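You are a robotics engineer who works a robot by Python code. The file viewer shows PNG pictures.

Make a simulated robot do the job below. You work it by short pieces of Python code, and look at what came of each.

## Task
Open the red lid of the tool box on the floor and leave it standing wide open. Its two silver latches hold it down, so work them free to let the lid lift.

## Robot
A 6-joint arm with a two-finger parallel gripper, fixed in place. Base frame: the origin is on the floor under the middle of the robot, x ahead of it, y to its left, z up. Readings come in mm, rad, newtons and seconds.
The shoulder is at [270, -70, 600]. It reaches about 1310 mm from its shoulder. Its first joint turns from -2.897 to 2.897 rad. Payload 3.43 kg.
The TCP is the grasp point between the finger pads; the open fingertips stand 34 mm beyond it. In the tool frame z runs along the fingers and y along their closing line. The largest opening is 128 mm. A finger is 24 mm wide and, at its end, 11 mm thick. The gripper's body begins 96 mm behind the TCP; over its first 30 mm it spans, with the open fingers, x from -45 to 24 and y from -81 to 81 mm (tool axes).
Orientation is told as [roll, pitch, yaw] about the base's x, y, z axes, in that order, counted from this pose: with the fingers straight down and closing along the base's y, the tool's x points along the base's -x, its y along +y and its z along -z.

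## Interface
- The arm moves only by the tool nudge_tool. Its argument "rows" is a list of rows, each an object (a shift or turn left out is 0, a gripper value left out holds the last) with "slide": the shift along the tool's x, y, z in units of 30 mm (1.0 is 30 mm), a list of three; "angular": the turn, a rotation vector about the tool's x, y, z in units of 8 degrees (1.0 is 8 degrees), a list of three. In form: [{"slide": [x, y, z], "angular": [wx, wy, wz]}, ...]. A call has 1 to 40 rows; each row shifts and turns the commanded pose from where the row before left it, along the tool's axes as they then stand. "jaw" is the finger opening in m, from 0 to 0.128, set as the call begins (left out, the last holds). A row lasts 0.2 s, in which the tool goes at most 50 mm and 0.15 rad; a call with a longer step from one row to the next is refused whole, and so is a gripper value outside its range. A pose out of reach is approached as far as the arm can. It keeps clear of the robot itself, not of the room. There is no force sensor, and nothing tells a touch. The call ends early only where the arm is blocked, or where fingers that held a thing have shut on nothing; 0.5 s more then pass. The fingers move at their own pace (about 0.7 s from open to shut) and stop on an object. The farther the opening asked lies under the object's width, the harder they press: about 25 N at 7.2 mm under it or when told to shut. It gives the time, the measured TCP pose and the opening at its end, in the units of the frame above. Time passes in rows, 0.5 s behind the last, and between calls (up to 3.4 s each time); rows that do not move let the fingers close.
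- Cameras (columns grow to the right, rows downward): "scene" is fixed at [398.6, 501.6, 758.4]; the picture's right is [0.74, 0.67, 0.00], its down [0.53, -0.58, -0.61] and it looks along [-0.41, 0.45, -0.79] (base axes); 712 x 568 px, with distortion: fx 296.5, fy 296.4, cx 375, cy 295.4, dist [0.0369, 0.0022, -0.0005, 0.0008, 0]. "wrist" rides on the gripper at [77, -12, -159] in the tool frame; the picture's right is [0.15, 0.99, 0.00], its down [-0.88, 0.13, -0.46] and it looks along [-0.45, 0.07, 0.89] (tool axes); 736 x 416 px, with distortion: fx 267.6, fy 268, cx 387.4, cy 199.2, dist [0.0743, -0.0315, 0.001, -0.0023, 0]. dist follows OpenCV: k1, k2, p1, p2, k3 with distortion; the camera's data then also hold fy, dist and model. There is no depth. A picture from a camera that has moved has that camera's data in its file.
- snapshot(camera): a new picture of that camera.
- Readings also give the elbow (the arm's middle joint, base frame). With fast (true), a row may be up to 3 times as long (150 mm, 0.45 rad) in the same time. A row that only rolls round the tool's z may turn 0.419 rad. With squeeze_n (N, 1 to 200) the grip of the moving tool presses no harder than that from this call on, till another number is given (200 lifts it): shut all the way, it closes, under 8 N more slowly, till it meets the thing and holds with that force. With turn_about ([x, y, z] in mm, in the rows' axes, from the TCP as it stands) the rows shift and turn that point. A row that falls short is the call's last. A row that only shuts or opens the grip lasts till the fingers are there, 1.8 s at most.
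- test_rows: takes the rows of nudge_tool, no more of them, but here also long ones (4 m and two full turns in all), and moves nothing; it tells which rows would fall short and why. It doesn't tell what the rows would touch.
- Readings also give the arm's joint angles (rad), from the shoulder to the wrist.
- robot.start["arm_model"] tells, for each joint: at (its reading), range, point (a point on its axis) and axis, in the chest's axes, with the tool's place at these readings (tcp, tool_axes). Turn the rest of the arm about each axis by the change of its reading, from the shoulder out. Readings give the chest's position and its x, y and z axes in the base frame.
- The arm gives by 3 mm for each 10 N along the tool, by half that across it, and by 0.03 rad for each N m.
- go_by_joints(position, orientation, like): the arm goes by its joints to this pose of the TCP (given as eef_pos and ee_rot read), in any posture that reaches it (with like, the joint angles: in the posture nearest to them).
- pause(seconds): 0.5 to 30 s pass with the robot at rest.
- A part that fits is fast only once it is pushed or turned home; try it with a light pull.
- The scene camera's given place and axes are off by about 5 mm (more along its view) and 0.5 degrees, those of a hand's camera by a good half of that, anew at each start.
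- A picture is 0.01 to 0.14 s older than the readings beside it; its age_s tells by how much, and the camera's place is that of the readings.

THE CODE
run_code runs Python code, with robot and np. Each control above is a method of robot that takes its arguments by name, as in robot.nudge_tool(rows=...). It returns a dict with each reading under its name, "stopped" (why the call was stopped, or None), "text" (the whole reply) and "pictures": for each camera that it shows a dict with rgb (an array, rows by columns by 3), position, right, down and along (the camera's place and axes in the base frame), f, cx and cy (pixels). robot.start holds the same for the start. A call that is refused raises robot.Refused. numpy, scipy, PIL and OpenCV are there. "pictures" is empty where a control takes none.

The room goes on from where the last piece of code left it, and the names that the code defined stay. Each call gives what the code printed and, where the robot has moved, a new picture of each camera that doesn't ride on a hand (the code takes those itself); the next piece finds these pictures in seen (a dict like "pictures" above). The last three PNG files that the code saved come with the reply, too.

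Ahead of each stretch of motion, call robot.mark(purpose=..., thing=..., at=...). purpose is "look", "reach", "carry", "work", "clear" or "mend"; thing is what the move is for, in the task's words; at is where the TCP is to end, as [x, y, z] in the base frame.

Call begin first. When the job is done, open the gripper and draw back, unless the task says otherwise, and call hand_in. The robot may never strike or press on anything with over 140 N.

Request:
begin()

```text
The code runs in /workdir/runs/start0.
t: 0.0
eef_pos: [256.8, 633.4, 557.4]
ee_rot: [-0.002, 0.003, 0.0]
width: 128.0
joint angles: [-1.59, 0.471, 0.0, 1.801, 0.0, 0.871, 1.59]
elbow: [262.8, 228.0, 1089.5]
chest position: [271.2, 2.1, 598.4]
chest axes: [[1.0, 0.0, -0.0011], [0.0, 1.0, -0.0016], [0.0011, 0.0016, 1.0]]
at 0 s; pictures: scene
```

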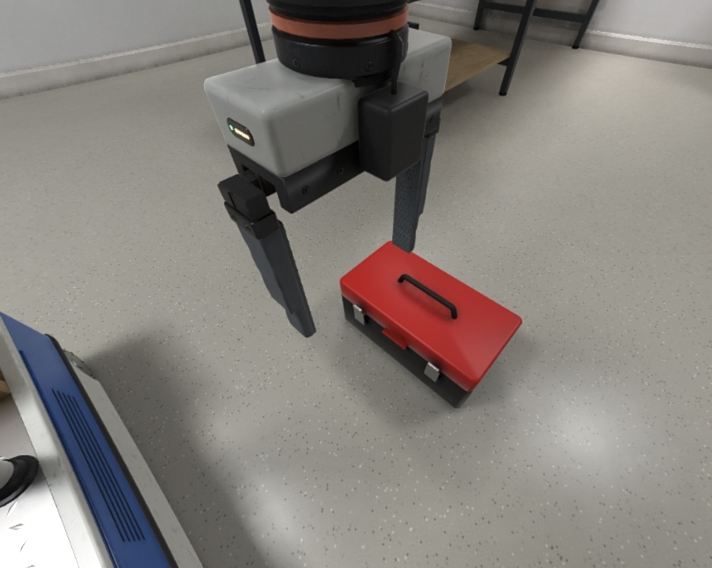

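```python
from PIL import Image
import cv2
s=robot.start
for k,v in s.items():
    if k!='pictures': print(k,v)
w=robot.snapshot(camera='wrist')
print({k:v for k,v in w['pictures']['wrist'].items() if k!='rgb'})
sc=robot.snapshot(camera='scene')
print({k:v for k,v in sc['pictures']['scene'].items() if k!='rgb'})
W0=w['pictures']['wrist'];S0=sc['pictures']['scene']
Image.fromarray(W0['rgb']).resize((1472,832),Image.LANCZOS).save('w.png')
Image.fromarray(S0['rgb']).crop((320,220,540,420)).resize((1320,1200),Image.LANCZOS).save('s.png')
```

```text
stopped None
text t: 0.0
eef_pos: [256.8, 633.4, 557.4]
ee_rot: [-0.002, 0.003, 0.0]
width: 128.0
joint angles: [-1.59, 0.471, 0.0, 1.801, 0.0, 0.871, 1.59]
elbow: [262.8, 228.0, 1089.5]
chest position: [271.2, 2.1, 598.4]
chest axes: [[1.0, 0.0, -0.0011], [0.0, 1.0, -0.0016], [0.0011, 0.0016, 1.0]]
t 0.0
eef_pos [256.8, 633.4, 557.4]
ee_rot [-0.002, 0.003, 0.0]
width 128.0
joint angles [-1.59, 0.471, 0.0, 1.801, 0.0, 0.871, 1.59]
elbow [262.8, 228.0, 1089.5]
chest position [271.2, 2.1, 598.4]
chest axes [[1.0, 0.0, -0.0011], [0.0, 1.0, -0.0016], [0.0011, 0.0016, 1.0]]
arm_model {'at': [-1.59052, 0.47054, 0.0, 1.80031, 0.0, 0.87005, 1.59034], 'range': [[-2.86234, 2.86234], [-1.46608, 2.05949], [0.0, 0.0], [0.03491, 2.56563], [-2.86234, 2.86234], [-2.00713, 2.00713], [-3.00197, 3.00197]], 'point': [[-0.5, -70.7, -163.6], [-0.6, -71.0, 1.4], [-2.4, 6.6, 154.6], [-7.1, 227.7, 491.7], [-10.0, 376.0, 425.7], [-14.7, 629.9, 212.5], [-14.7, 630.1, 142.5]], 'axis': [[0.0011, 0.0016, -1.0], [-0.9998, -0.0198, -0.0011], [0.0, 0.0, 0.0], [-0.9998, -0.0198, -0.0011], [-0.0144, 0.7657, -0.6431], [-0.9998, -0.0197, -0.0011], [0.001, 0.0022, -1.0]], 'slides': [False, False, False, False, False, False, False], 'tcp': [-14.5, 630.5, -38.5], 'tool_axes':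 [[-1.0, -0.0002, -0.001], [-0.0002, 1.0, 0.0022], [0.001, 0.0022, -1.0]]}
{'position': array([180.3, 620.8, 714.3]), 'right': array([-0.1462,  0.9893, -0.0011]), 'down': array([0.881 , 0.1307, 0.4548]), 'along': array([ 0.45  ,  0.0655, -0.8906]), 'f': 267.6, 'cx': 387.4, 'cy': 199.2, 'fy': 268.0, 'dist': array([ 0.0743, -0.0315,  0.001 , -0.0023,  0.    ]), 'model': 'radial', 'age_s': 0.035}
{'position': array([398.6, 501.6, 758.4]), 'right': array([0.7397, 0.673 , 0.    ]), 'down': array([ 0.532 , -0.5847, -0.6124]), 'along': array([-0.4121,  0.453 , -0.7905]), 'f': 296.5, 'cx': 375.0, 'cy': 295.4, 'fy': 296.4, 'dist': array([ 0.0369,  0.0022, -0.0005,  0.0008,  0.    ]), 'model': 'radial', 'age_s': 0.073}
at 0 s; pictures: w.png, s.png
```

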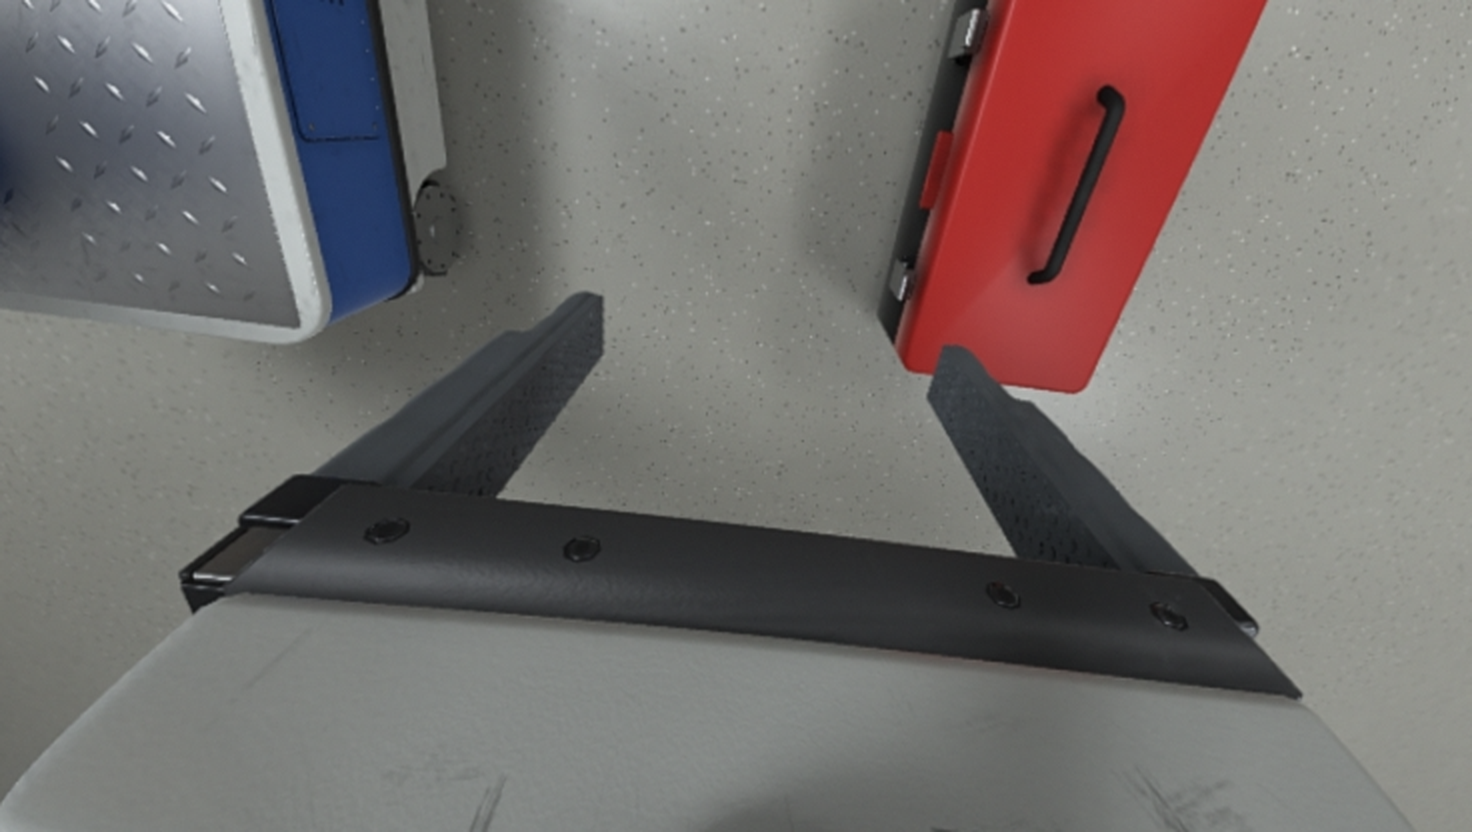

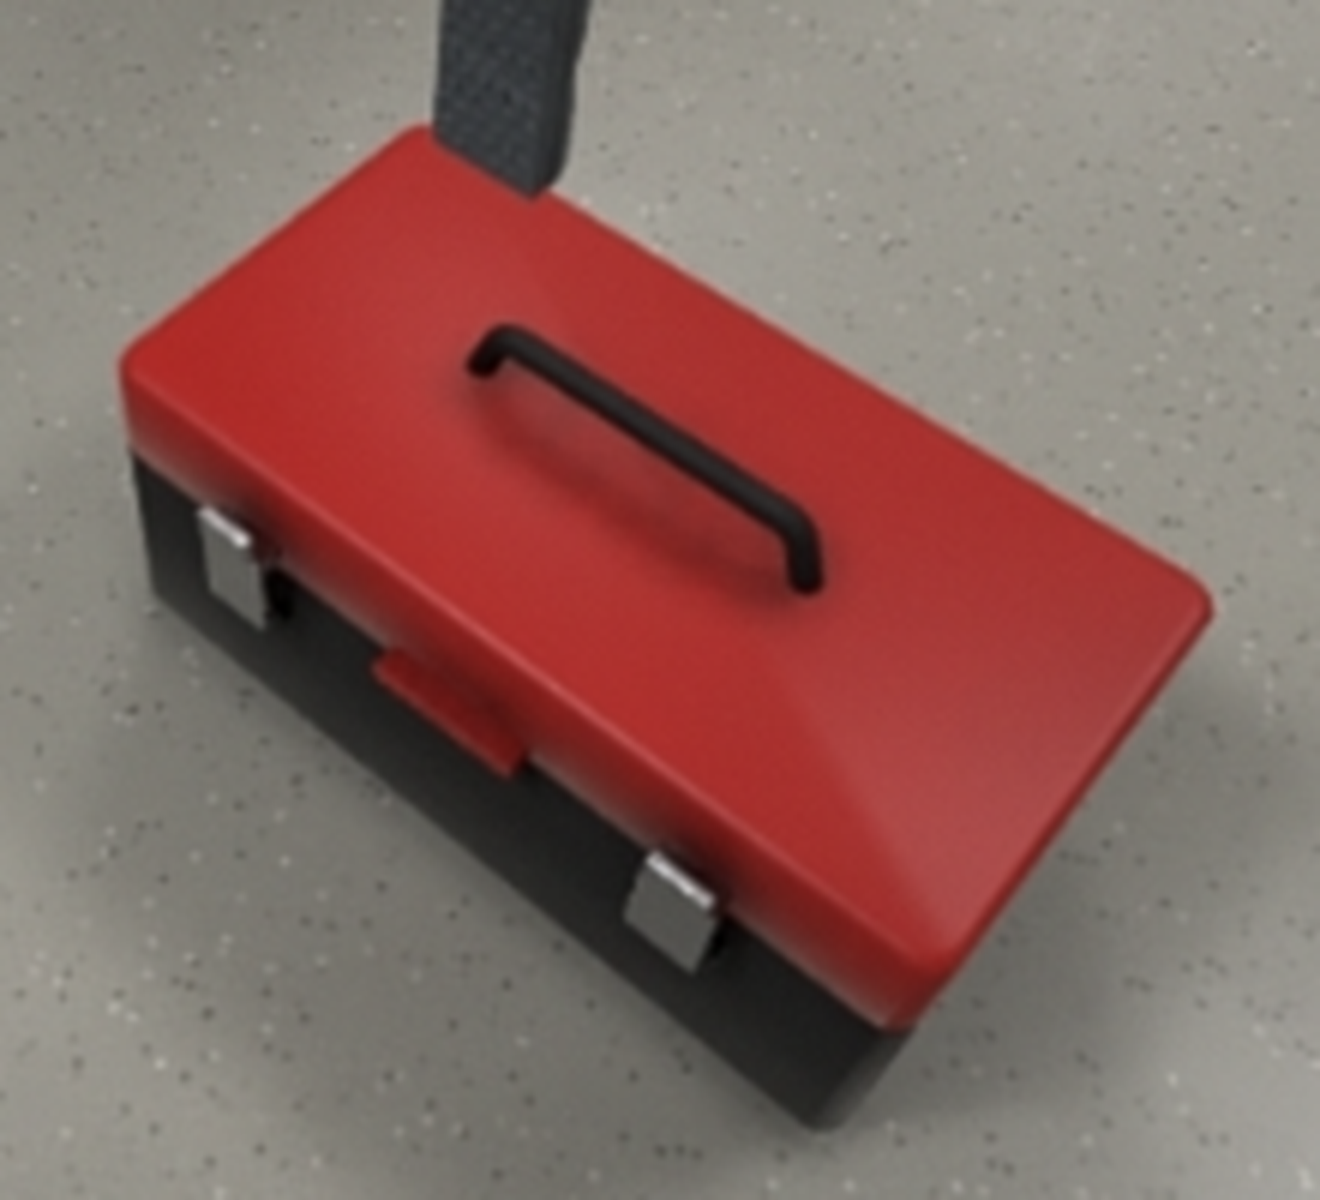

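```python
def ray(P,u,v):
    K=np.array([[P['f'],0,P['cx']],[0,P.get('fy',P['f']),P['cy']],[0,0,1]])
    x,y=cv2.undistortPointsIter(np.array([[[u,v]]],float),K,np.array(P['dist']),None,None,(3,100,1e-9))[0,0]
    d=x*P['right']+y*P['down']+P['along']
    return np.array(P['position'],float),d/np.linalg.norm(d)
def proj(P,X):
    X=np.atleast_2d(np.array(X,float))-P['position']
    c=np.stack([X@P['right'],X@P['down'],X@P['along']],1)
    K=np.array([[P['f'],0,P['cx']],[0,P.get('fy',P['f']),P['cy']],[0,0,1]])
    return cv2.projectPoints(c,np.zeros(3),np.zeros(3),K,np.array(P['dist']))[0][:,0]
def onz(P,u,v,z):
    o,d=ray(P,u,v); return o+d*(z-o[2])/d[2]
def tri(*obs):
    A=np.zeros((3,3));b=np.zeros(3);rs=[]
    for P,u,v in obs:
        o,d=ray(P,u,v);M=np.eye(3)-np.outer(d,d);A+=M;b+=M@o;rs.append((o,M))
    X=np.linalg.solve(A,b)
    return X.round(1),[round(float(np.linalg.norm(M@(X-o))),1) for o,M in rs]
from PIL import ImageDraw
def crop(P,box,k,name,pts=None,gamma=1.0,grid=10):
    x0,y0,x1,y1=box
    a=P['rgb'].astype(float)/255
    im=Image.fromarray((a**gamma*255).astype(np.uint8)).crop(box).resize(((x1-x0)*k,(y1-y0)*k),Image.BICUBIC)
    d=ImageDraw.Draw(im)
    for x in range(x0,x1):
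        if x%grid==0:
            X=(x-x0+.5)*k; d.line([X,0,X,8],fill=(255,255,0)); d.text((X+2,8),str(x),fill=(255,255,0))
    for y in range(y0,y1):
        if y%grid==0:
            Y=(y-y0+.5)*k; d.line([0,Y,8,Y],fill=(255,255,0)); d.text((10,Y-4),str(y),fill=(255,255,0))
    if pts is not None:
        for u,v in pts:
            X=(u-x0+.5)*k;Y=(v-y0+.5)*k; d.ellipse([X-3,Y-3,X+3,Y+3],outline=(0,255,0))
    im.save(name)
crop(W0,(430,0,560,200),6,'a.png',gamma=.6)
crop(S0,(335,285,385,335),20,'b.png',gamma=.6)
crop(S0,(410,345,480,415),16,'c.png',gamma=.6)
```

```text
at 0 s; pictures: a.png, b.png, c.png
```

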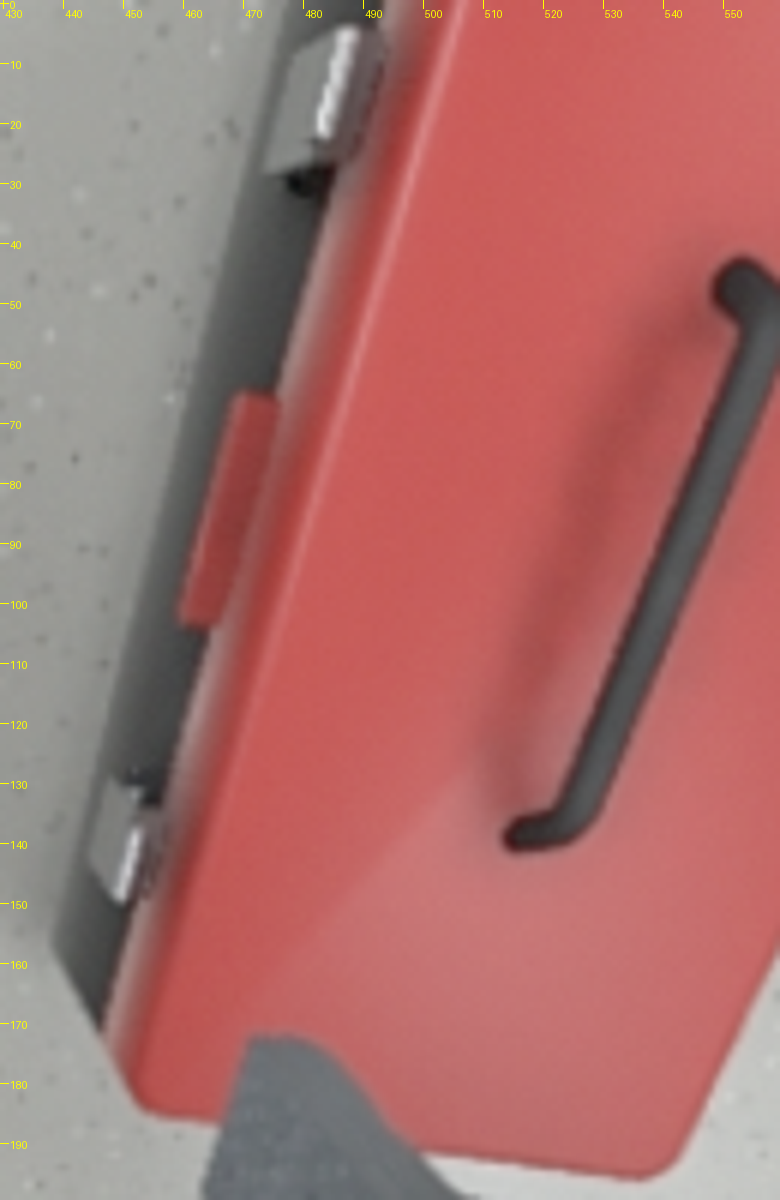

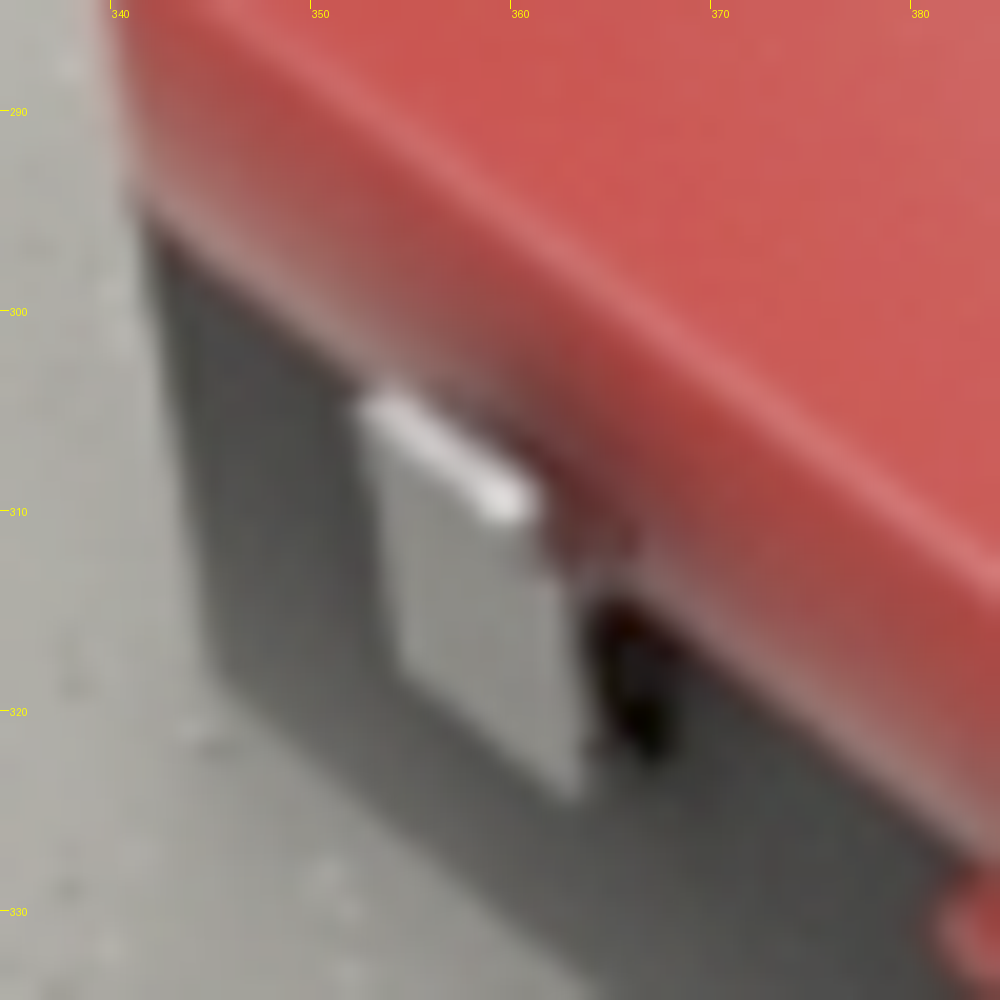

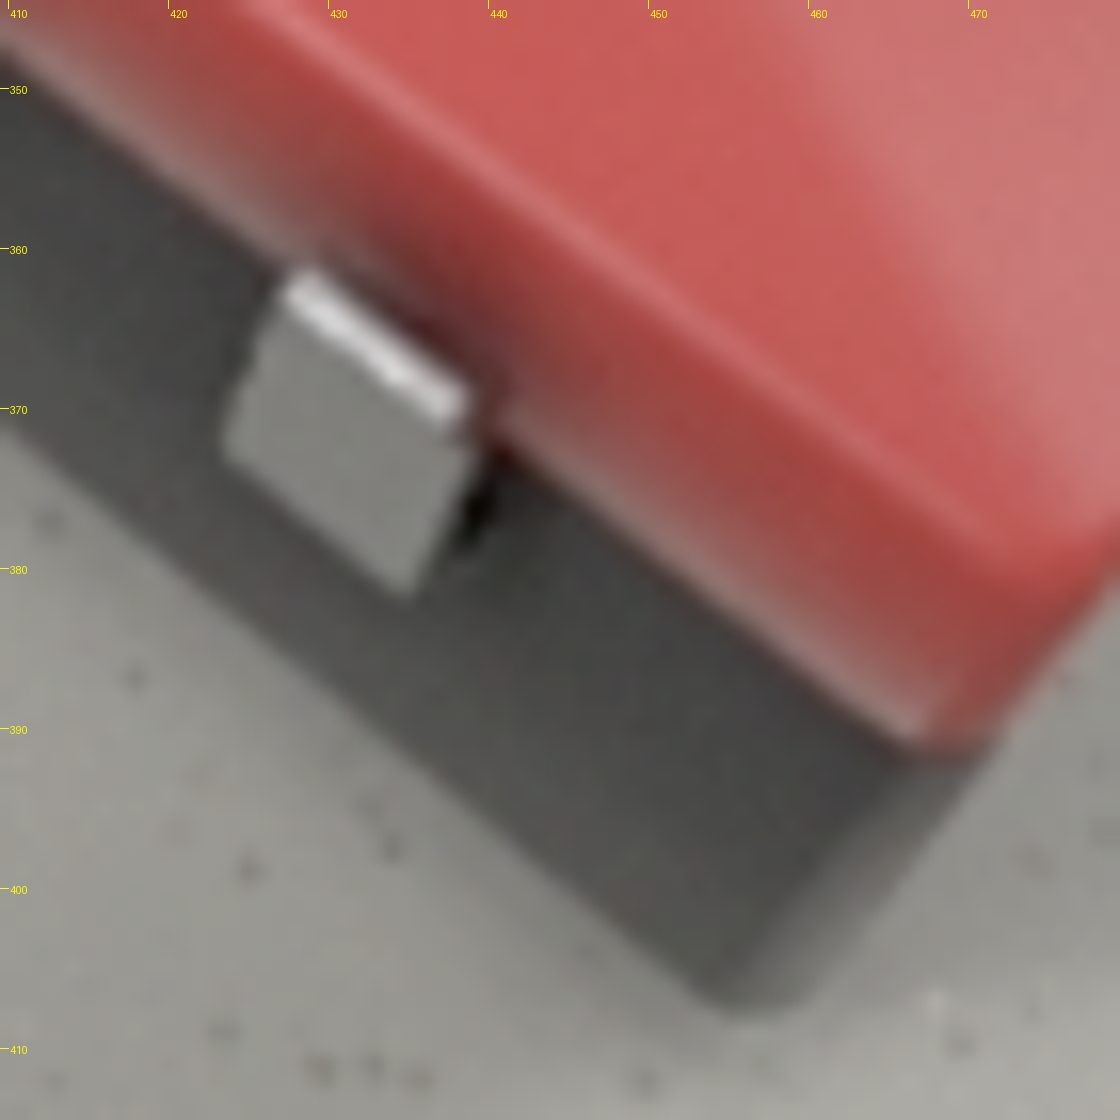

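```python
def s_(X,Y): return (S0,320+X/6-.5,220+Y/6-.5)
print('L1 top far(-x)',tri((S0,353.3,304.6),(W0,487.5,4.5)))
print('L1 top +x',tri((S0,360.5,309.8),(W0,483.3,22)))
print('L1 bottom +x',tri((S0,363.3,324.5),(W0,473.5,28.5)))
print('L2 top -x',tri((S0,428,362),(W0,452,135)))
print('L2 top +x',tri((S0,438,370.2),(W0,449.5,149.5)))
print('L2 bot -x',tri((S0,423.3,372.7),(W0,447.7,129)))
print('L2 bot +x',tri((S0,434.7,382),(W0,443.8,143)))
print('tab -x',tri(s_(375,660),(W0,468.5,65)))
print('tab +x',tri(s_(510,765),(W0,459.3,103)))
print('handle foot -x',tri(s_(482,365),(W0,552,47)))
print('handle foot +x',tri(s_(805,582),(W0,515.5,139)))
print('floor corner',tri((S0,456,408),(W0,438,157)),onz(S0,456,408,0),onz(W0,438,157,0),onz(S0,345.3,319,0))
print('lid corner +x front',tri(s_(940,975),(W0,453.5,184)))
print('lid corner +x back',tri(s_(1212,595),(W0,540.5,195)))
for z in (150,160,170):
    print(z,[onz(*s_(*p),z).round() for p in [(122,365),(420,122),(1215,595),(940,975)]])
```

```text
L1 top far(-x) (array([ 86. , 765.8, 197.8]), [3.0, 3.0])
L1 top +x (array([108.1, 766.9, 196.6]), [3.1, 3.1])
L1 bottom +x (array([110.5, 770.6, 131.5]), [3.2, 3.2])
L2 top -x (array([294.5, 773.8, 173.8]), [6.4, 6.4])
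L2 top +x (array([322. , 773.3, 177.4]), [4.1, 4.1])
L2 bot -x (array([293.3, 774.1, 118.2]), [4.1, 4.1])
L2 bot +x (array([324.8, 773.4, 118.5]), [4.3, 4.3])
tab -x (array([169.7, 769.6, 172.9]), [5.4, 5.4])
tab +x (array([234. , 772.7, 166. ]), [5.2, 5.2])
handle foot -x (array([128.6, 880.4, 217.2]), [4.9, 4.9])
handle foot +x (array([278.5, 885.2, 206. ]), [6.1, 6.1])
floor corner (array([387.5, 792.9,  25.1]), [6.8, 6.8]) [390.25284693 809.65758037   0.        ] [391.18882772 792.71633646   0.        ] [ -2.47379536 807.99656144   0.        ]
lid corner +x front (array([392.4, 798.8, 186.8]), [4.5, 4.5])
lid corner +x back (array([390.2, 989.6, 192.4]), [7.5, 7.5])
150 [array([-23., 824., 150.]), array([ -29., 1037.,  150.]), array([ 393., 1037.,  150.]), array([394., 823., 150.])]
160 [array([-17., 819., 160.]), array([ -22., 1029.,  160.]), array([ 393., 1028.,  160.]), array([394., 818., 160.])]
170 [array([-10., 814., 170.]), array([ -15., 1020.,  170.]), array([ 393., 1019.,  170.]), array([394., 812., 170.])]
at 0 s; pictures: none, as the robot has not moved
```

```python
from scipy.spatial.transform import Rotation as Rot, Slerp
R0=np.diag([-1.,1,-1])
def RR(r,p=0,y=0,deg=True): return Rot.from_euler('xyz',[r,p,y],degrees=deg).as_matrix()@R0
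cmd=[np.array(s['eef_pos'],float),RR(*s['ee_rot'],deg=False)]
def mkrows(poses,start=None):
    p,R=start or cmd; rows=[]
    for q,Q in poses:
        rows.append({'slide':(R.T@(np.array(q)-p)/30).tolist(),'angular':(Rot.from_matrix(R.T@Q).as_rotvec(degrees=True)/8).tolist()})
        p,R=np.array(q,float),Q
    return rows
def line(q,Q,n,start=None,ease=True):
    p,R=start or cmd; q=np.array(q,float)
    sl=Slerp([0,1],Rot.from_matrix([R,Q])); out=[]
    for i in range(1,n+1):
        t=i/n
        if ease: t=t*t*(3-2*t)
        out.append((p+(q-p)*t,sl(t).as_matrix()))
    return out
log=[]
def go(poses,**kw):
    r=robot.nudge_tool(rows=mkrows(poses),**kw)
    cmd[0],cmd[1]=np.array(poses[-1][0],float),poses[-1][1]
    print('stopped',r['stopped'],'t',r['t'],'pos',r['eef_pos'],'rot',np.degrees(r['ee_rot']).round(1),'w',r['width'],'err',(np.array(r['eef_pos'])-cmd[0]).round(1),'q',r['joint angles'])
    log.append(r); return r
def snap(c='wrist'): return robot.snapshot(camera=c)['pictures'][c]
P=line([262,735,262],RR(15),11)
print(robot.test_rows(rows=mkrows(P))['text'])
robot.mark(purpose='reach',thing='right silver latch',at=[262,735,262])
r=go(P,jaw=0.09)
W1=snap()
Image.fromarray(W1['rgb']).resize((1472,832),Image.LANCZOS).save('w.png')
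u,v=proj(W1,[308,785,140])[0].astype(int)
crop(W1,(u-50,v-45,u+50,v+45),12,'a.png',gamma=.6)
```

```text
every row is in reach
stopped None t 3.5 pos [261.7, 732.8, 262.8] rot [15.  -0.1  0. ] w 90.2 err [-0.3 -2.2  0.8] q [-1.583, 0.897, 0.0, 1.772, -0.028, 0.208, 1.609]
at 3 s; pictures: scene, w.png, a.png
```

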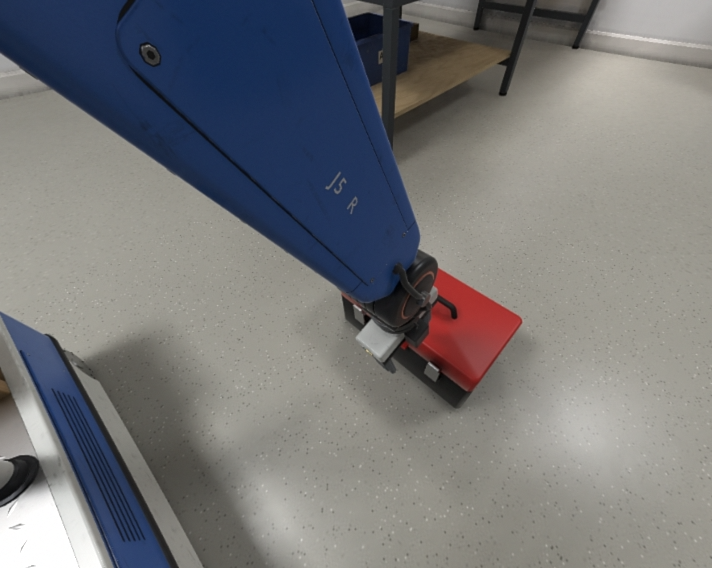

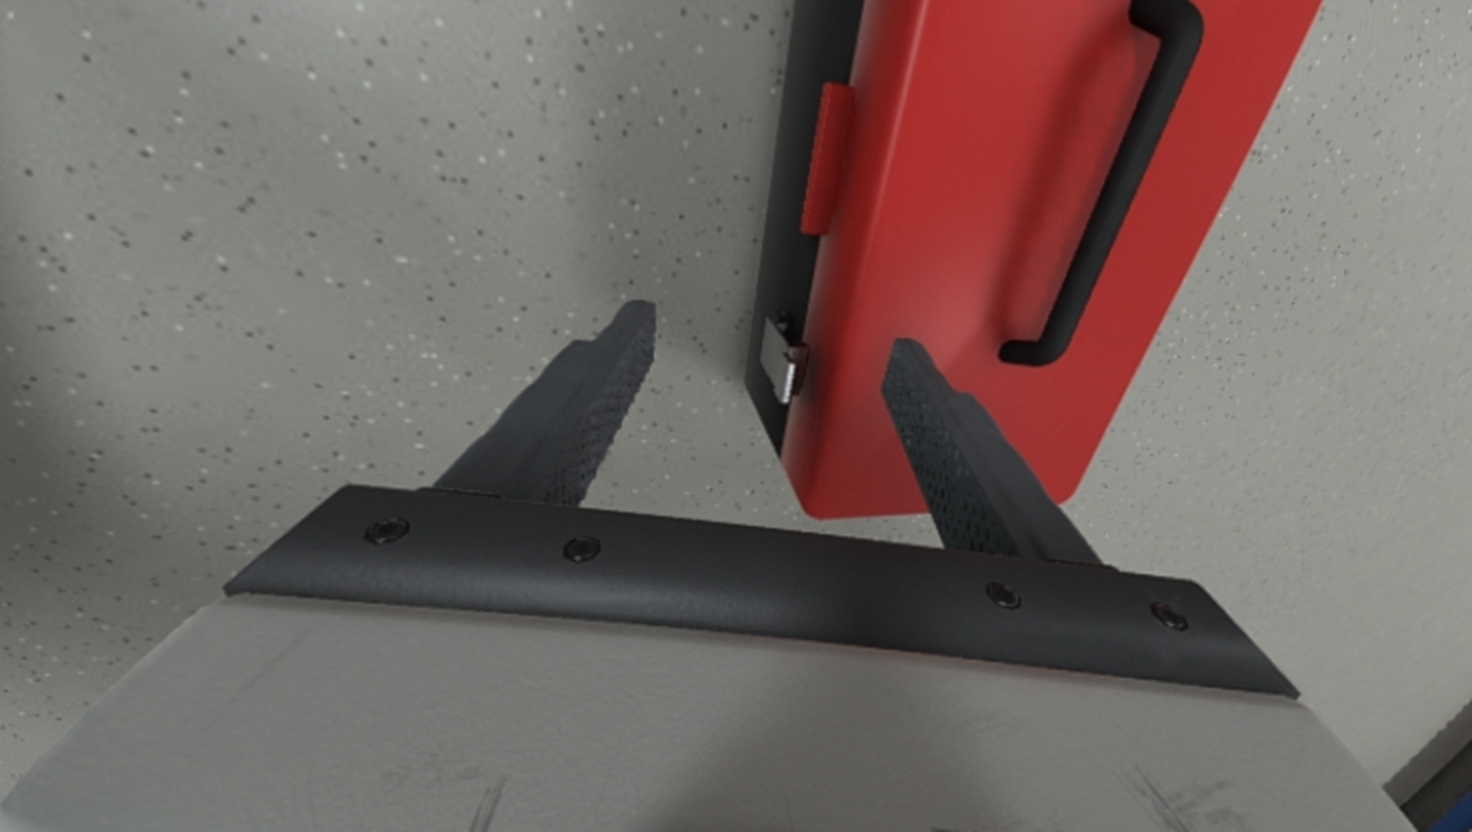

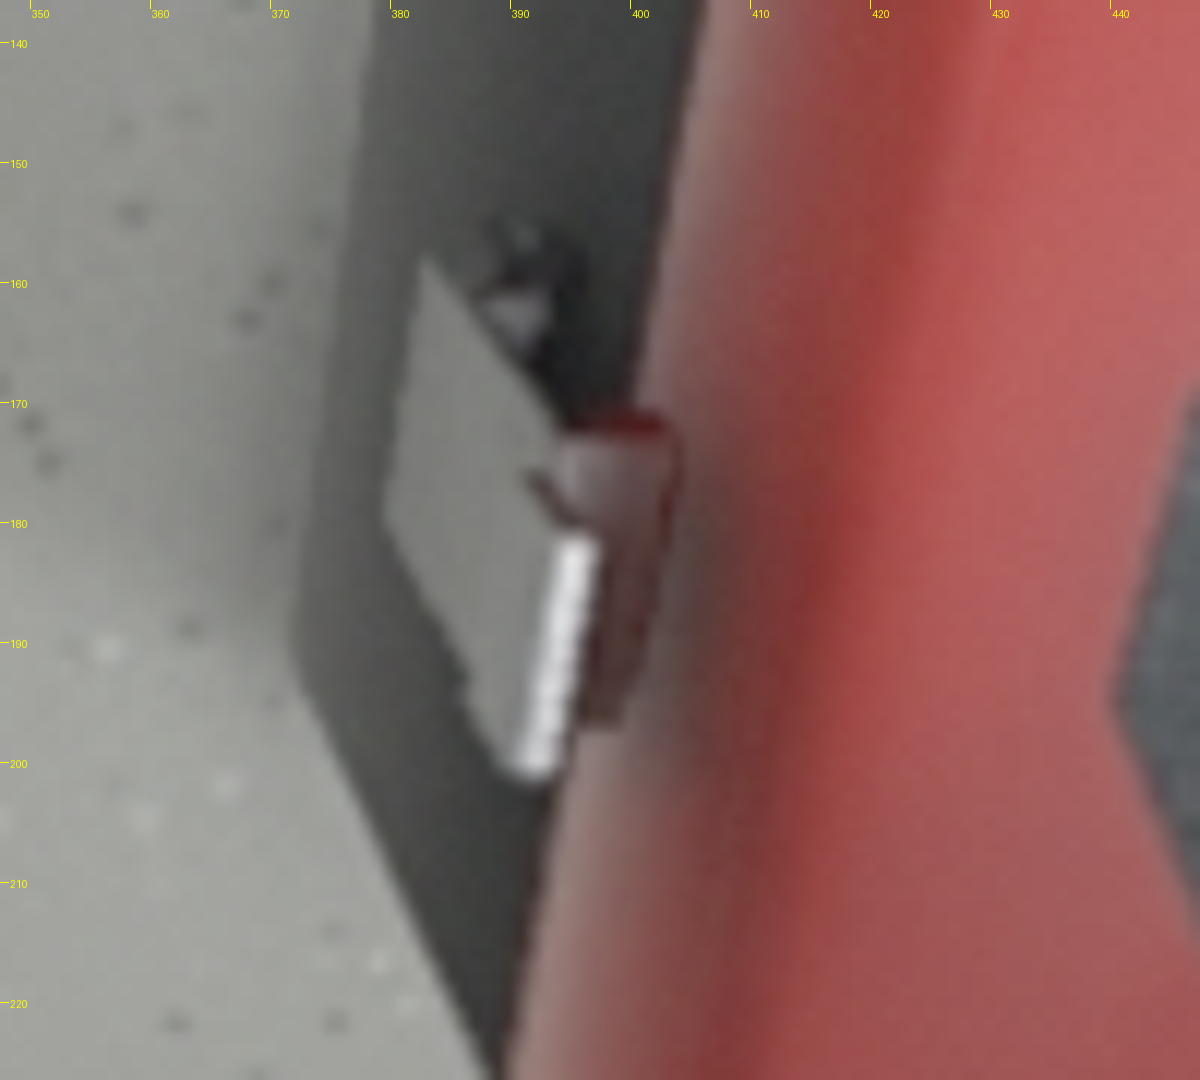

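```python
S1=seen['scene']
ws=[snap() for i in range(6)]
print([ (x['position'].tolist()) for x in ws], W1['position'])
W1a=dict(ws[-1]); W1a['rgb']=np.mean([x['rgb'] for x in ws[1:]],0)
crop(W1a,(370,145,415,210),18,'a.png',gamma=.5,grid=5)
def ortho(P,z,x0,x1,y0,y1,res):
    xs=np.arange(x0,x1,res);ys=np.arange(y0,y1,res)
    X,Y=np.meshgrid(xs,ys,indexing='ij')
    uv=proj(P,np.stack([X.ravel(),Y.ravel(),np.full(X.size,z)],1)).reshape(*X.shape,2).astype(np.float32)
    return cv2.remap(P['rgb'].astype(np.uint8),uv[...,0],uv[...,1],cv2.INTER_CUBIC)
O=[ortho(P,0,-100,800,300,1400,2) for P in (S0,W0,W1a)]
Image.fromarray(np.hstack(O)).save('o.png')
crop(W1a,(390,30,450,130),12,'b.png',gamma=.7,grid=5)
```

```text
[[184.8, 679.8, 411.5], [184.8, 679.8, 411.5], [184.8, 679.8, 411.5], [184.8, 679.8, 411.5], [184.8, 679.8, 411.5], [184.8, 679.8, 411.5]] [184.8 679.8 411.5]
at 3 s; pictures: a.png, o.png, b.png
```

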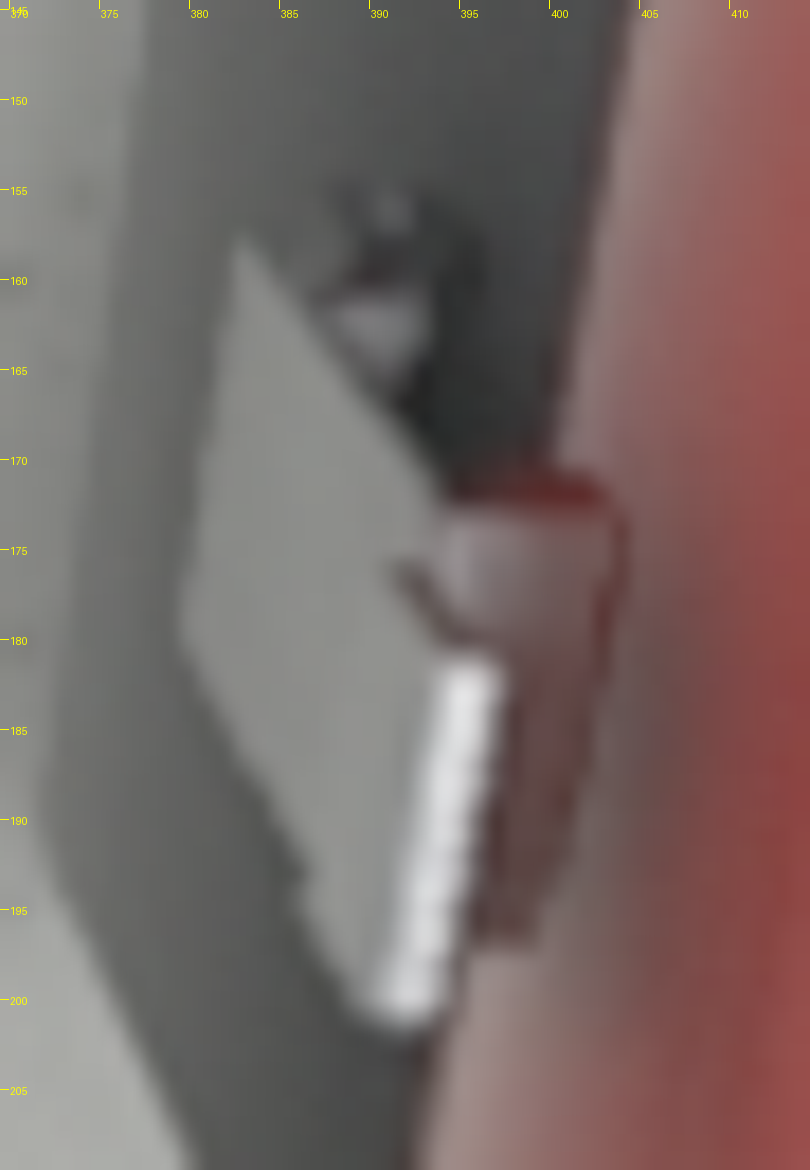

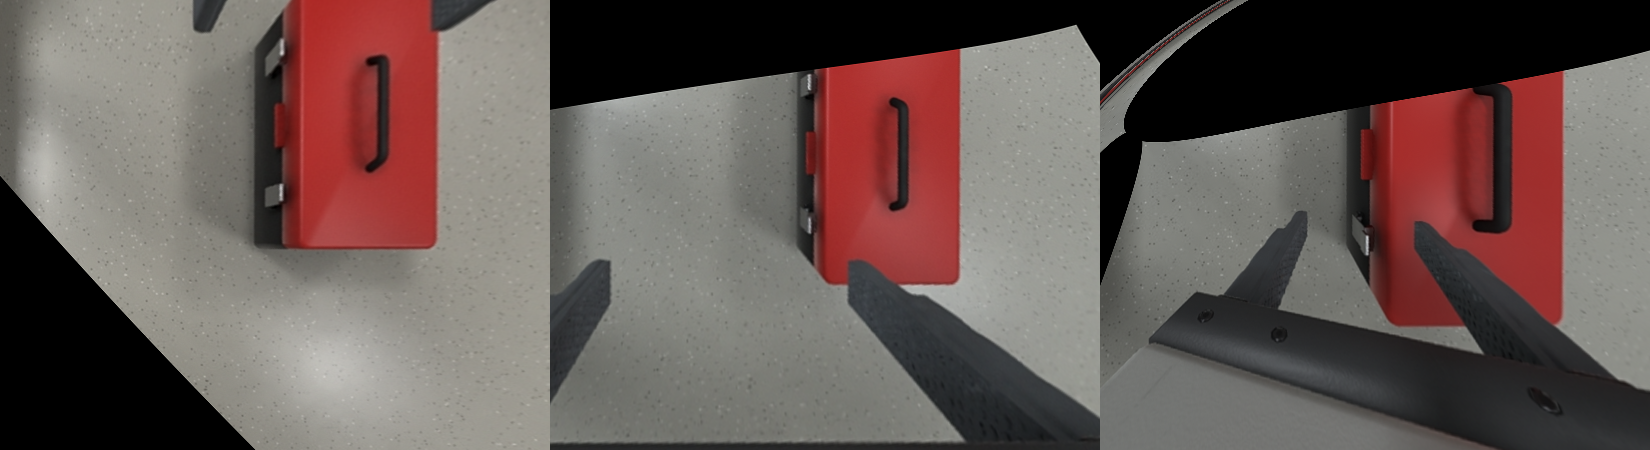

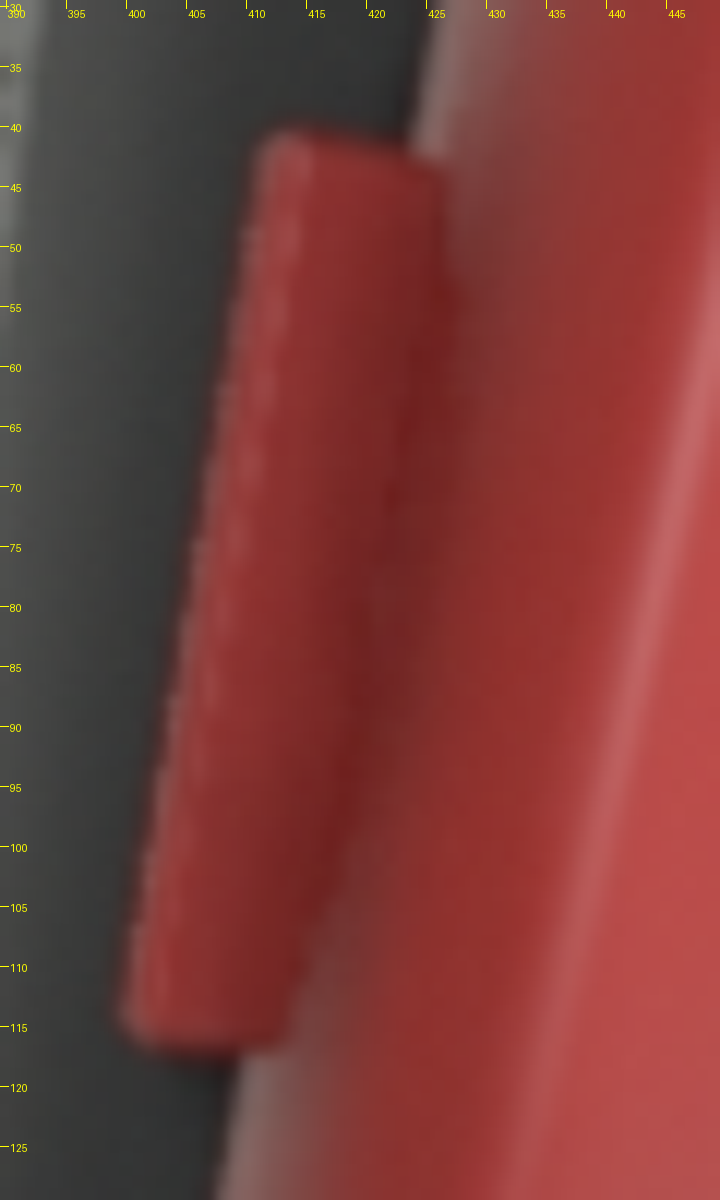

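```python
def hp(im):
    g=cv2.cvtColor(im,cv2.COLOR_RGB2GRAY).astype(np.float32)
    return cv2.GaussianBlur(g,(0,0),1.3)-cv2.GaussianBlur(g,(0,0),5), g
def floormatch(A,B,res=1.0,x0=-100,x1=800,y0=300,y1=1400,h=30,sr=28,th=.6):
    oa,ob=ortho(A,0,x0,x1,y0,y1,res),ortho(B,0,x0,x1,y0,y1,res)
    (a,ga),(b,gb)=hp(oa),hp(ob); out=[]
    for i in range(h+sr,a.shape[0]-h-sr,40):
        for j in range(h+sr,a.shape[1]-h-sr,40):
            t=a[i-h:i+h,j-h:j+h]; c=oa[i-h:i+h,j-h:j+h].astype(int)
            if np.percentile(ga[i-h:i+h,j-h:j+h],1)<75 or (c[...,0]-c[...,1]).max()>30: continue
            m=cv2.matchTemplate(b[i-h-sr:i+h+sr,j-h-sr:j+h+sr],t,cv2.TM_CCOEFF_NORMED)
            _,mx,_,(jj,ii)=cv2.minMaxLoc(m)
            if mx<th or not(0<ii<2*sr and 0<jj<2*sr): continue
            di=.5*(m[ii-1,jj]-m[ii+1,jj])/(m[ii-1,jj]-2*mx+m[ii+1,jj]); dj=.5*(m[ii,jj-1]-m[ii,jj+1])/(m[ii,jj-1]-2*mx+m[ii,jj+1])
            Xa=np.array([x0+i*res,y0+j*res,0]); Xb=Xa+np.array([ii+di-sr,jj+dj-sr,0])*res
            out.append((proj(A,Xa)[0],proj(B,Xb)[0],Xa,Xb-Xa,mx))
    return out
M01=floormatch(W1a,W0);M0s=floormatch(W0,S0);M1s=floormatch(W1a,S0)
for M in (M01,M0s,M1s):
    print(len(M))
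    for m in M[::max(1,len(M)//8)]: print(m[2],m[3].round(1),round(m[4],2))
crop(W1a,(300,140,345,200),16,'a.png',gamma=.7,grid=5)
crop(W1a,(430,160,475,220),16,'b.png',gamma=.7,grid=5)
def tcp(r): return np.array(r['eef_pos'],float),RR(*r['ee_rot'],deg=False)
p,R=tcp(log[-1])
for sx in (12,-12):
    for sy in (-45.1,45.1): print(sx,sy,proj(W1a,p+R@[sx,sy,34]))
```

```text
71
[  78. 1278.    0.] [-1.3  5.7  0. ] 0.95
[198. 678.   0.] [-0.  -0.3  0. ] 0.94
[238. 558.   0.] [ 0.2 -0.8  0. ] 0.94
[278. 438.   0.] [ 0.3 -0.9  0. ] 0.95
[278. 758.   0.] [0.4 0.  0. ] 0.9
[318. 598.   0.] [ 0.5 -0.6  0. ] 0.92
[358. 558.   0.] [ 0.8 -0.7  0. ] 0.92
[ 398. 1278.    0.] [2.  5.9 0. ] 0.93
[478. 758.   0.] [1.8 0.2 0. ] 0.89
128
[118. 558.   0.] [-8.3  8.   0. ] 0.84
[158. 758.   0.] [-9.3 13.   0. ] 0.88
[238. 518.   0.] [-5.6  7.8  0. ] 0.92
[278. 758.   0.] [-5.6 13.2  0. ] 0.86
[358. 718.   0.] [-3.2 12.1  0. ] 0.88
[ 438. 1158.    0.] [-2.3 26.1  0. ] 0.82
[ 518. 1198.    0.] [-0.3 27.3  0. ] 0.83
[638. 758.   0.] [ 2.3 13.2  0. ] 0.79
40
[198. 598.   0.] [-6.6  8.4  0. ] 0.81
[238. 438.   0.] [-4.8  5.   0. ] 0.94
[238. 638.   0.] [-5.8  9.5  0. ] 0.91
[278. 478.   0.] [-4.1  5.9  0. ] 0.95
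[278. 678.   0.] [-5. 11.  0.] 0.92
[318. 518.   0.] [-3.4  6.8  0. ] 0.94
[358. 518.   0.] [-2.   7.2  0. ] 0.94
[398. 758.   0.] [-1.3 13.5  0. ] 0.89
12 -45.1 [[330.88122965 151.93681057]]
12 45.1 [[450.49790653 168.9217065 ]]
-12 -45.1 [[329.39487906 181.77026747]]
-12 45.1 [[442.85955452 196.98379075]]
at 3 s; pictures: a.png, b.png
```

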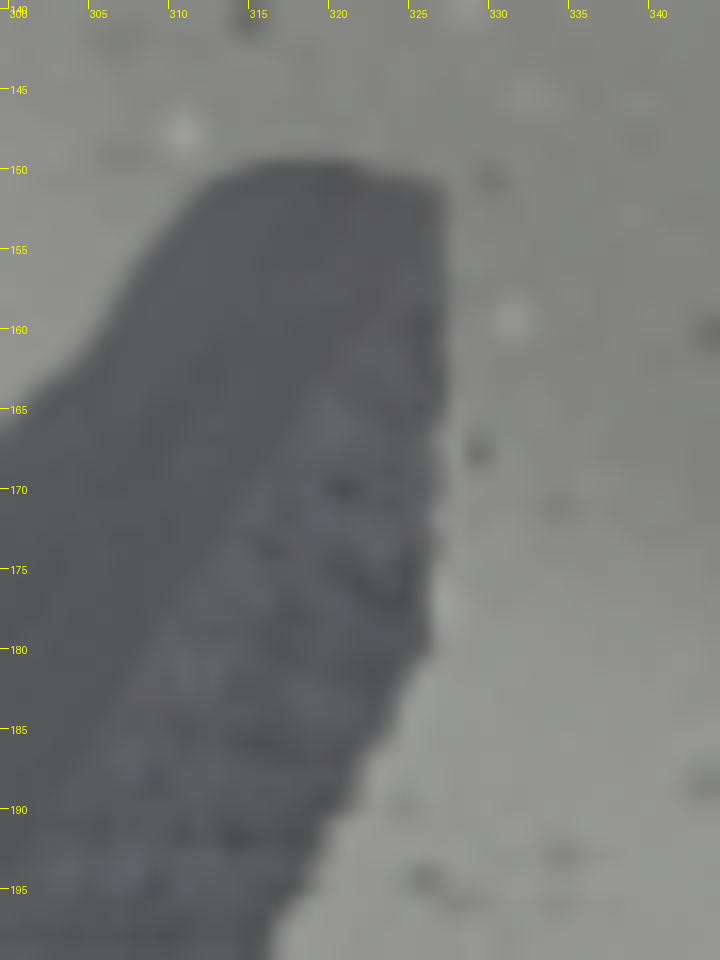

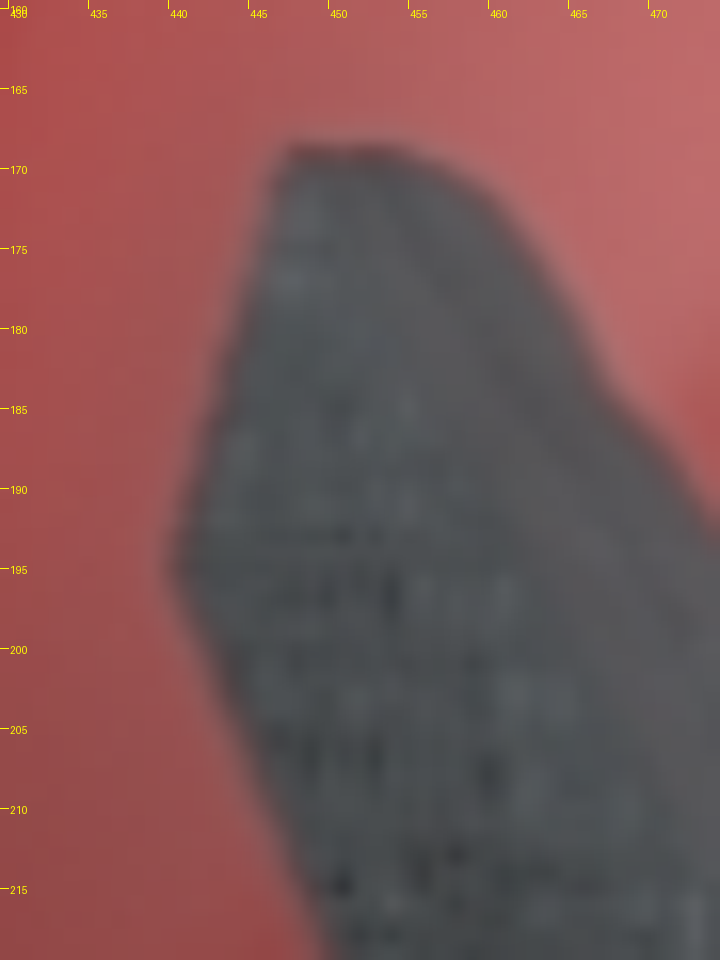

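```python
from scipy.optimize import least_squares
def adj(P,d):
    C=np.stack([P['right'],P['down'],P['along']],1)
    C2=C@Rot.from_rotvec(np.radians(d[3:])).as_matrix()
    Q=dict(P);Q['position']=P['position']+C@d[:3];Q['right'],Q['down'],Q['along']=C2.T;return Q
def rays(P,uv):
    K=np.array([[P['f'],0,P['cx']],[0,P['fy'],P['cy']],[0,0,1]])
    xy=cv2.undistortPointsIter(np.array(uv,float)[:,None],K,np.array(P['dist']),None,None,(3,100,1e-9))[:,0]
    return xy[:,:1]*P['right']+xy[:,1:]*P['down']+P['along']
def fres(A,B,M):
    d=rays(A,[m[0] for m in M]);X=A['position']-d*(A['position'][2]/d[:,2:])
    return (proj(B,X)-np.array([m[1] for m in M])).ravel()
p1,R1=tcp(log[0])
tips=np.array([p1+R1@[sx,sy,34] for sx in (12,-12) for sy in (-45.1,45.1)])
tuv=np.array([[327.4,151],[447.2,168.3],[326.4,180.2],[439.8,195.3]])
def cams(x): return adj(adj(W0,x[:6]),x[12:18]),adj(adj(W1a,x[:6]),x[18:24]),adj(S0,x[6:12])
def f(x):
    a,b,c=cams(x)
    return np.concatenate([fres(b,a,M01)/.3,fres(a,c,M0s)/.3,fres(b,c,M1s)/.3,(proj(adj(W1a,x[:6]),tips)-tuv).ravel()/.6,
      x/np.array([3,3,3,.3,.3,.3,5,5,8,.5,.5,.5]+[.7,.7,.7,.08,.08,.08]*2)])
o=least_squares(f,np.zeros(24),loss='soft_l1');xc=o.x
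print(xc.reshape(4,6).round(2),np.sqrt(np.mean(o.fun**2)))
A0,A1,AS=cams(xc)
def s_(X,Y): return (AS,320+X/6-.5,220+Y/6-.5)
print('L1 top -x',tri((AS,353.3,304.6),(A0,487.5,4.5)))
print('L1 top +x',tri((AS,360.5,309.8),(A0,483.3,22)))
print('L1 bottom +x',tri((AS,363.3,324.5),(A0,473.5,28.5)))
print('L2 top -x',tri((AS,428,362),(A0,452,135.5),(A1,395.8,181)))
print('L2 top +x',tri((AS,438,370.2),(A0,449.5,149.5),(A1,392,201.3)))
print('L2 bot -x',tri((AS,423.3,372.7),(A0,447.7,129),(A1,382.7,157.5)))
print('L2 bot +x',tri((AS,434.7,382),(A0,443.8,143),(A1,379.4,179.5)))
print('tab -x',tri(s_(375,660),(A0,468.5,65),(A1,412,40.5)))
print('tab +x',tri(s_(510,765),(A0,459.3,103),(A1,400.5,116)))
print('handle foot -x',tri(s_(482,365),(A0,552,47),(A1,571,6)))
print('handle foot +x',tri(s_(805,582),(A0,515.5,139),(A1,504,175.5)))
print('floor corner',tri((AS,456,408),(A0,438,157),(A1,371.5,191)),onz(AS,456,408,0),onz(A0,438,157,0),onz(AS,345.3,319,0))
print('floor edge',onz(A1,378.5,140,0),onz(A1,392,35,0),onz(AS,410,371.3,0),onz(AS,363,333,0))
print('lid corner +x front',tri(s_(940,975),(A0,453.5,184),(A1,405,258)))
print('lid corner +x back',tri(s_(1212,595),(A0,540.5,195),(A1,535,249)))
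```

```text
[[ 1.470e+00  6.600e-01 -9.700e-01 -1.000e-01  2.600e-01  5.000e-02]
 [-5.300e-01  4.610e+00  1.278e+01 -6.700e-01  1.100e-01  7.000e-02]
 [-1.200e-01 -3.100e-01  2.800e-01 -0.000e+00 -5.000e-02 -1.000e-02]
 [ 3.700e-01  5.900e-01 -7.800e-01 -1.000e-02  1.000e-01  1.000e-02]] 1.433796945693264
L1 top -x (array([ 77.4, 777.6, 158.3]), [0.0, 0.0])
L1 top +x (array([101.5, 778. , 159.3]), [0.1, 0.1])
L1 bottom +x (array([104.4, 781.7,  91. ]), [0.1, 0.1])
L2 top -x (array([298.4, 777.5, 158.7]), [1.2, 2.6, 1.5])
L2 top +x (array([325.6, 778.3, 158. ]), [0.9, 0.7, 0.3])
L2 bot -x (array([296.5, 780.2,  93.1]), [0.4, 0.7, 0.3])
L2 bot +x (array([328.6, 779.8,  92.7]), [0.5, 0.9, 0.5])
tab -x (array([167.4, 778.5, 139.4]), [2.2, 1.1, 1.1])
tab +x (array([234.9, 780.1, 137.2]), [1.5, 0.5, 1.0])
handle foot -x (array([123.7, 897.8, 181. ]), [0.7, 0.9, 1.3])
handle foot +x (array([280.5, 897. , 180. ]), [0.2, 0.6, 0.8])
floor corner (array([393.4, 798.7,  -1.7]), [2.1, 1.0, 1.2]) [394.13139477 800.16160766   0.        ] [392.23701063 797.46985083   0.        ] [1.10483030e+01 7.98046502e+02 1.13686838e-13]
floor edge [299.89621463 797.21674192   0.        ] [156.51620508 796.8583043    0.        ] [254.05723074 798.59624672   0.        ] [ 82.83948774 798.89005951   0.        ]
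lid corner +x front (array([396.4, 801.9, 174.1]), [1.6, 1.1, 0.9])
lid corner +x back (array([ 394.4, 1000. ,  173.9]), [1.4, 0.6, 1.9])
at 3 s; pictures: none, as the robot has not moved
```

```python
np.set_printoptions(suppress=True,precision=2)
def onp(P,u,v,ax,val):
    o,d=ray(P,u,v); return (o+d*(val-o[ax])/d[ax]).round(1)
for n,uv in dict(platebot=(382.7,157.5),platetop=(394,173),hookend=(403,173),knuckle_l=(387,161.5),knuckle_r=(393,161),knuckle_top=(390.5,166),ledge=(401,170.7),ledge_root=(404.3,173)).items():
    print(n,onp(A1,*uv,0,296.5))
for n,uv in dict(tabbot=(391,175.5),tabtop_o=(393.8,181),tabtop_i=(397.5,181.5)).items(): print(n,onp(A1,*uv,0,299.5))
for n,uv in dict(tabbot=(385.7,194.5),tabtop_o=(389.5,201),tabtop_i=(393.8,201.5)).items(): print(n,onp(A1,*uv,0,325.5))
print('hook far',onp(A1,399,197.3,0,328.5))
print('bracket',onp(A1,391,156,0,293),onp(A1,396,158,0,293),onp(A1,388,155,0,293))
print('seam',[onp(A1,*uv,1,797.3) for uv in [(424,40),(409.5,118),(404.3,146),(392.7,208)]],[onp(AS,*uv,1,797.8) for uv in [(410,348),(445,375.3),(462,388),(345,298.5),(375,321.5)]])
print('tab root',onp(A1,426.5,44,1,797.3),onp(A1,413.5,116,1,797.3))
print('tab front',[onp(A1,*uv,0,167) for uv in [(410.8,42),(414.5,41.5),(426.5,43.5)]])
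print('handle top',tri(s_(515,340),(A0,557,53),(A1,592,14)),tri(s_(790,515),(A0,526,134),(A1,527,172)))
# finger outline in the tool frame (x=+12 face)
Aw=adj(W1a,xc[:6])
def intool(u,v,x=12):
    o,d=ray(Aw,u,v);o=R1.T@(o-p1);d=R1.T@d;return (o+d*(x-o[0])/d[0]).round(1)
for uv in [(447.2,168.3),(455,169),(460,171.5),(464,177),(467.5,184),(474,192),(486,198),(493,210),(520,243),(548,282)]: print(uv,intool(*uv)-[0,45.1,0])
crop(W1a,(420,155,570,295),8,'a.png',gamma=.5)
crop(S0,(205,160,335,345),7,'b.png',gamma=.6)
```

```text
platebot [296.5 779.8  93.2]
platetop [296.5 780.2 144.2]
hookend [296.5 791.5 143.2]
knuckle_l [296.5 781.8 107.4]
knuckle_r [296.5 790.7 104.4]
knuckle_top [296.5 782.1 122.5]
ledge [296.5 791.3 136.4]
ledge_root [296.5 793.2 143.1]
tabbot [299.5 776.9 144.7]
tabtop_o [299.5 775.8 159.8]
tabtop_i [299.5 779.8 160.8]
tabbot [325.5 775.2 141.9]
tabtop_o [325.5 775.5 158. ]
tabtop_i [325.5 780.4 159.2]
hook far [328.5 792.3 143.1]
bracket [293.  789.9  95.6] [293.  794.8 102.4] [293.  786.8  92.3]
seam [array([163.4, 797.3, 118.4]), array([239.3, 797.3, 117.5]), array([272.2, 797.3, 117.2]), array([359.4, 797.3, 116. ])] [array([240.8, 797.8, 116.4]), array([338.5, 797.8, 115.2]), array([381.2, 797.8, 117. ]), array([ 23. , 797.8, 113.5]), array([130.3, 797.8, 114.2])]
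tab root [166.9 797.3 126.9] [234.7 797.3 128.3]
tab front [array([167. , 785. , 114.9]), array([167., 783., 131.]), array([167. , 793.8, 135.4])]
handle top (array([132.3, 902.2, 199.7]), [1.9, 1.8, 1.4]) (array([265.1, 900.2, 205.1]), [0.6, 0.7, 0.2])
(447.2, 168.3) [12.  -0.1 32.7]
(455, 169) [12.   6.2 33.6]
(460, 171.5) [12.   9.  29.4]
(464, 177) [12.   9.3 18.8]
(467.5, 184) [12.   8.4  6.3]
(474, 192) [12.   9.2 -5.9]
(486, 198) [ 12.   14.6 -12.6]
(493, 210) [ 12.   13.5 -27.7]
(520, 243) [ 12.   15.  -57.7]
(548, 282) [ 12.   14.5 -81.8]
at 3 s; pictures: a.png, b.png
```

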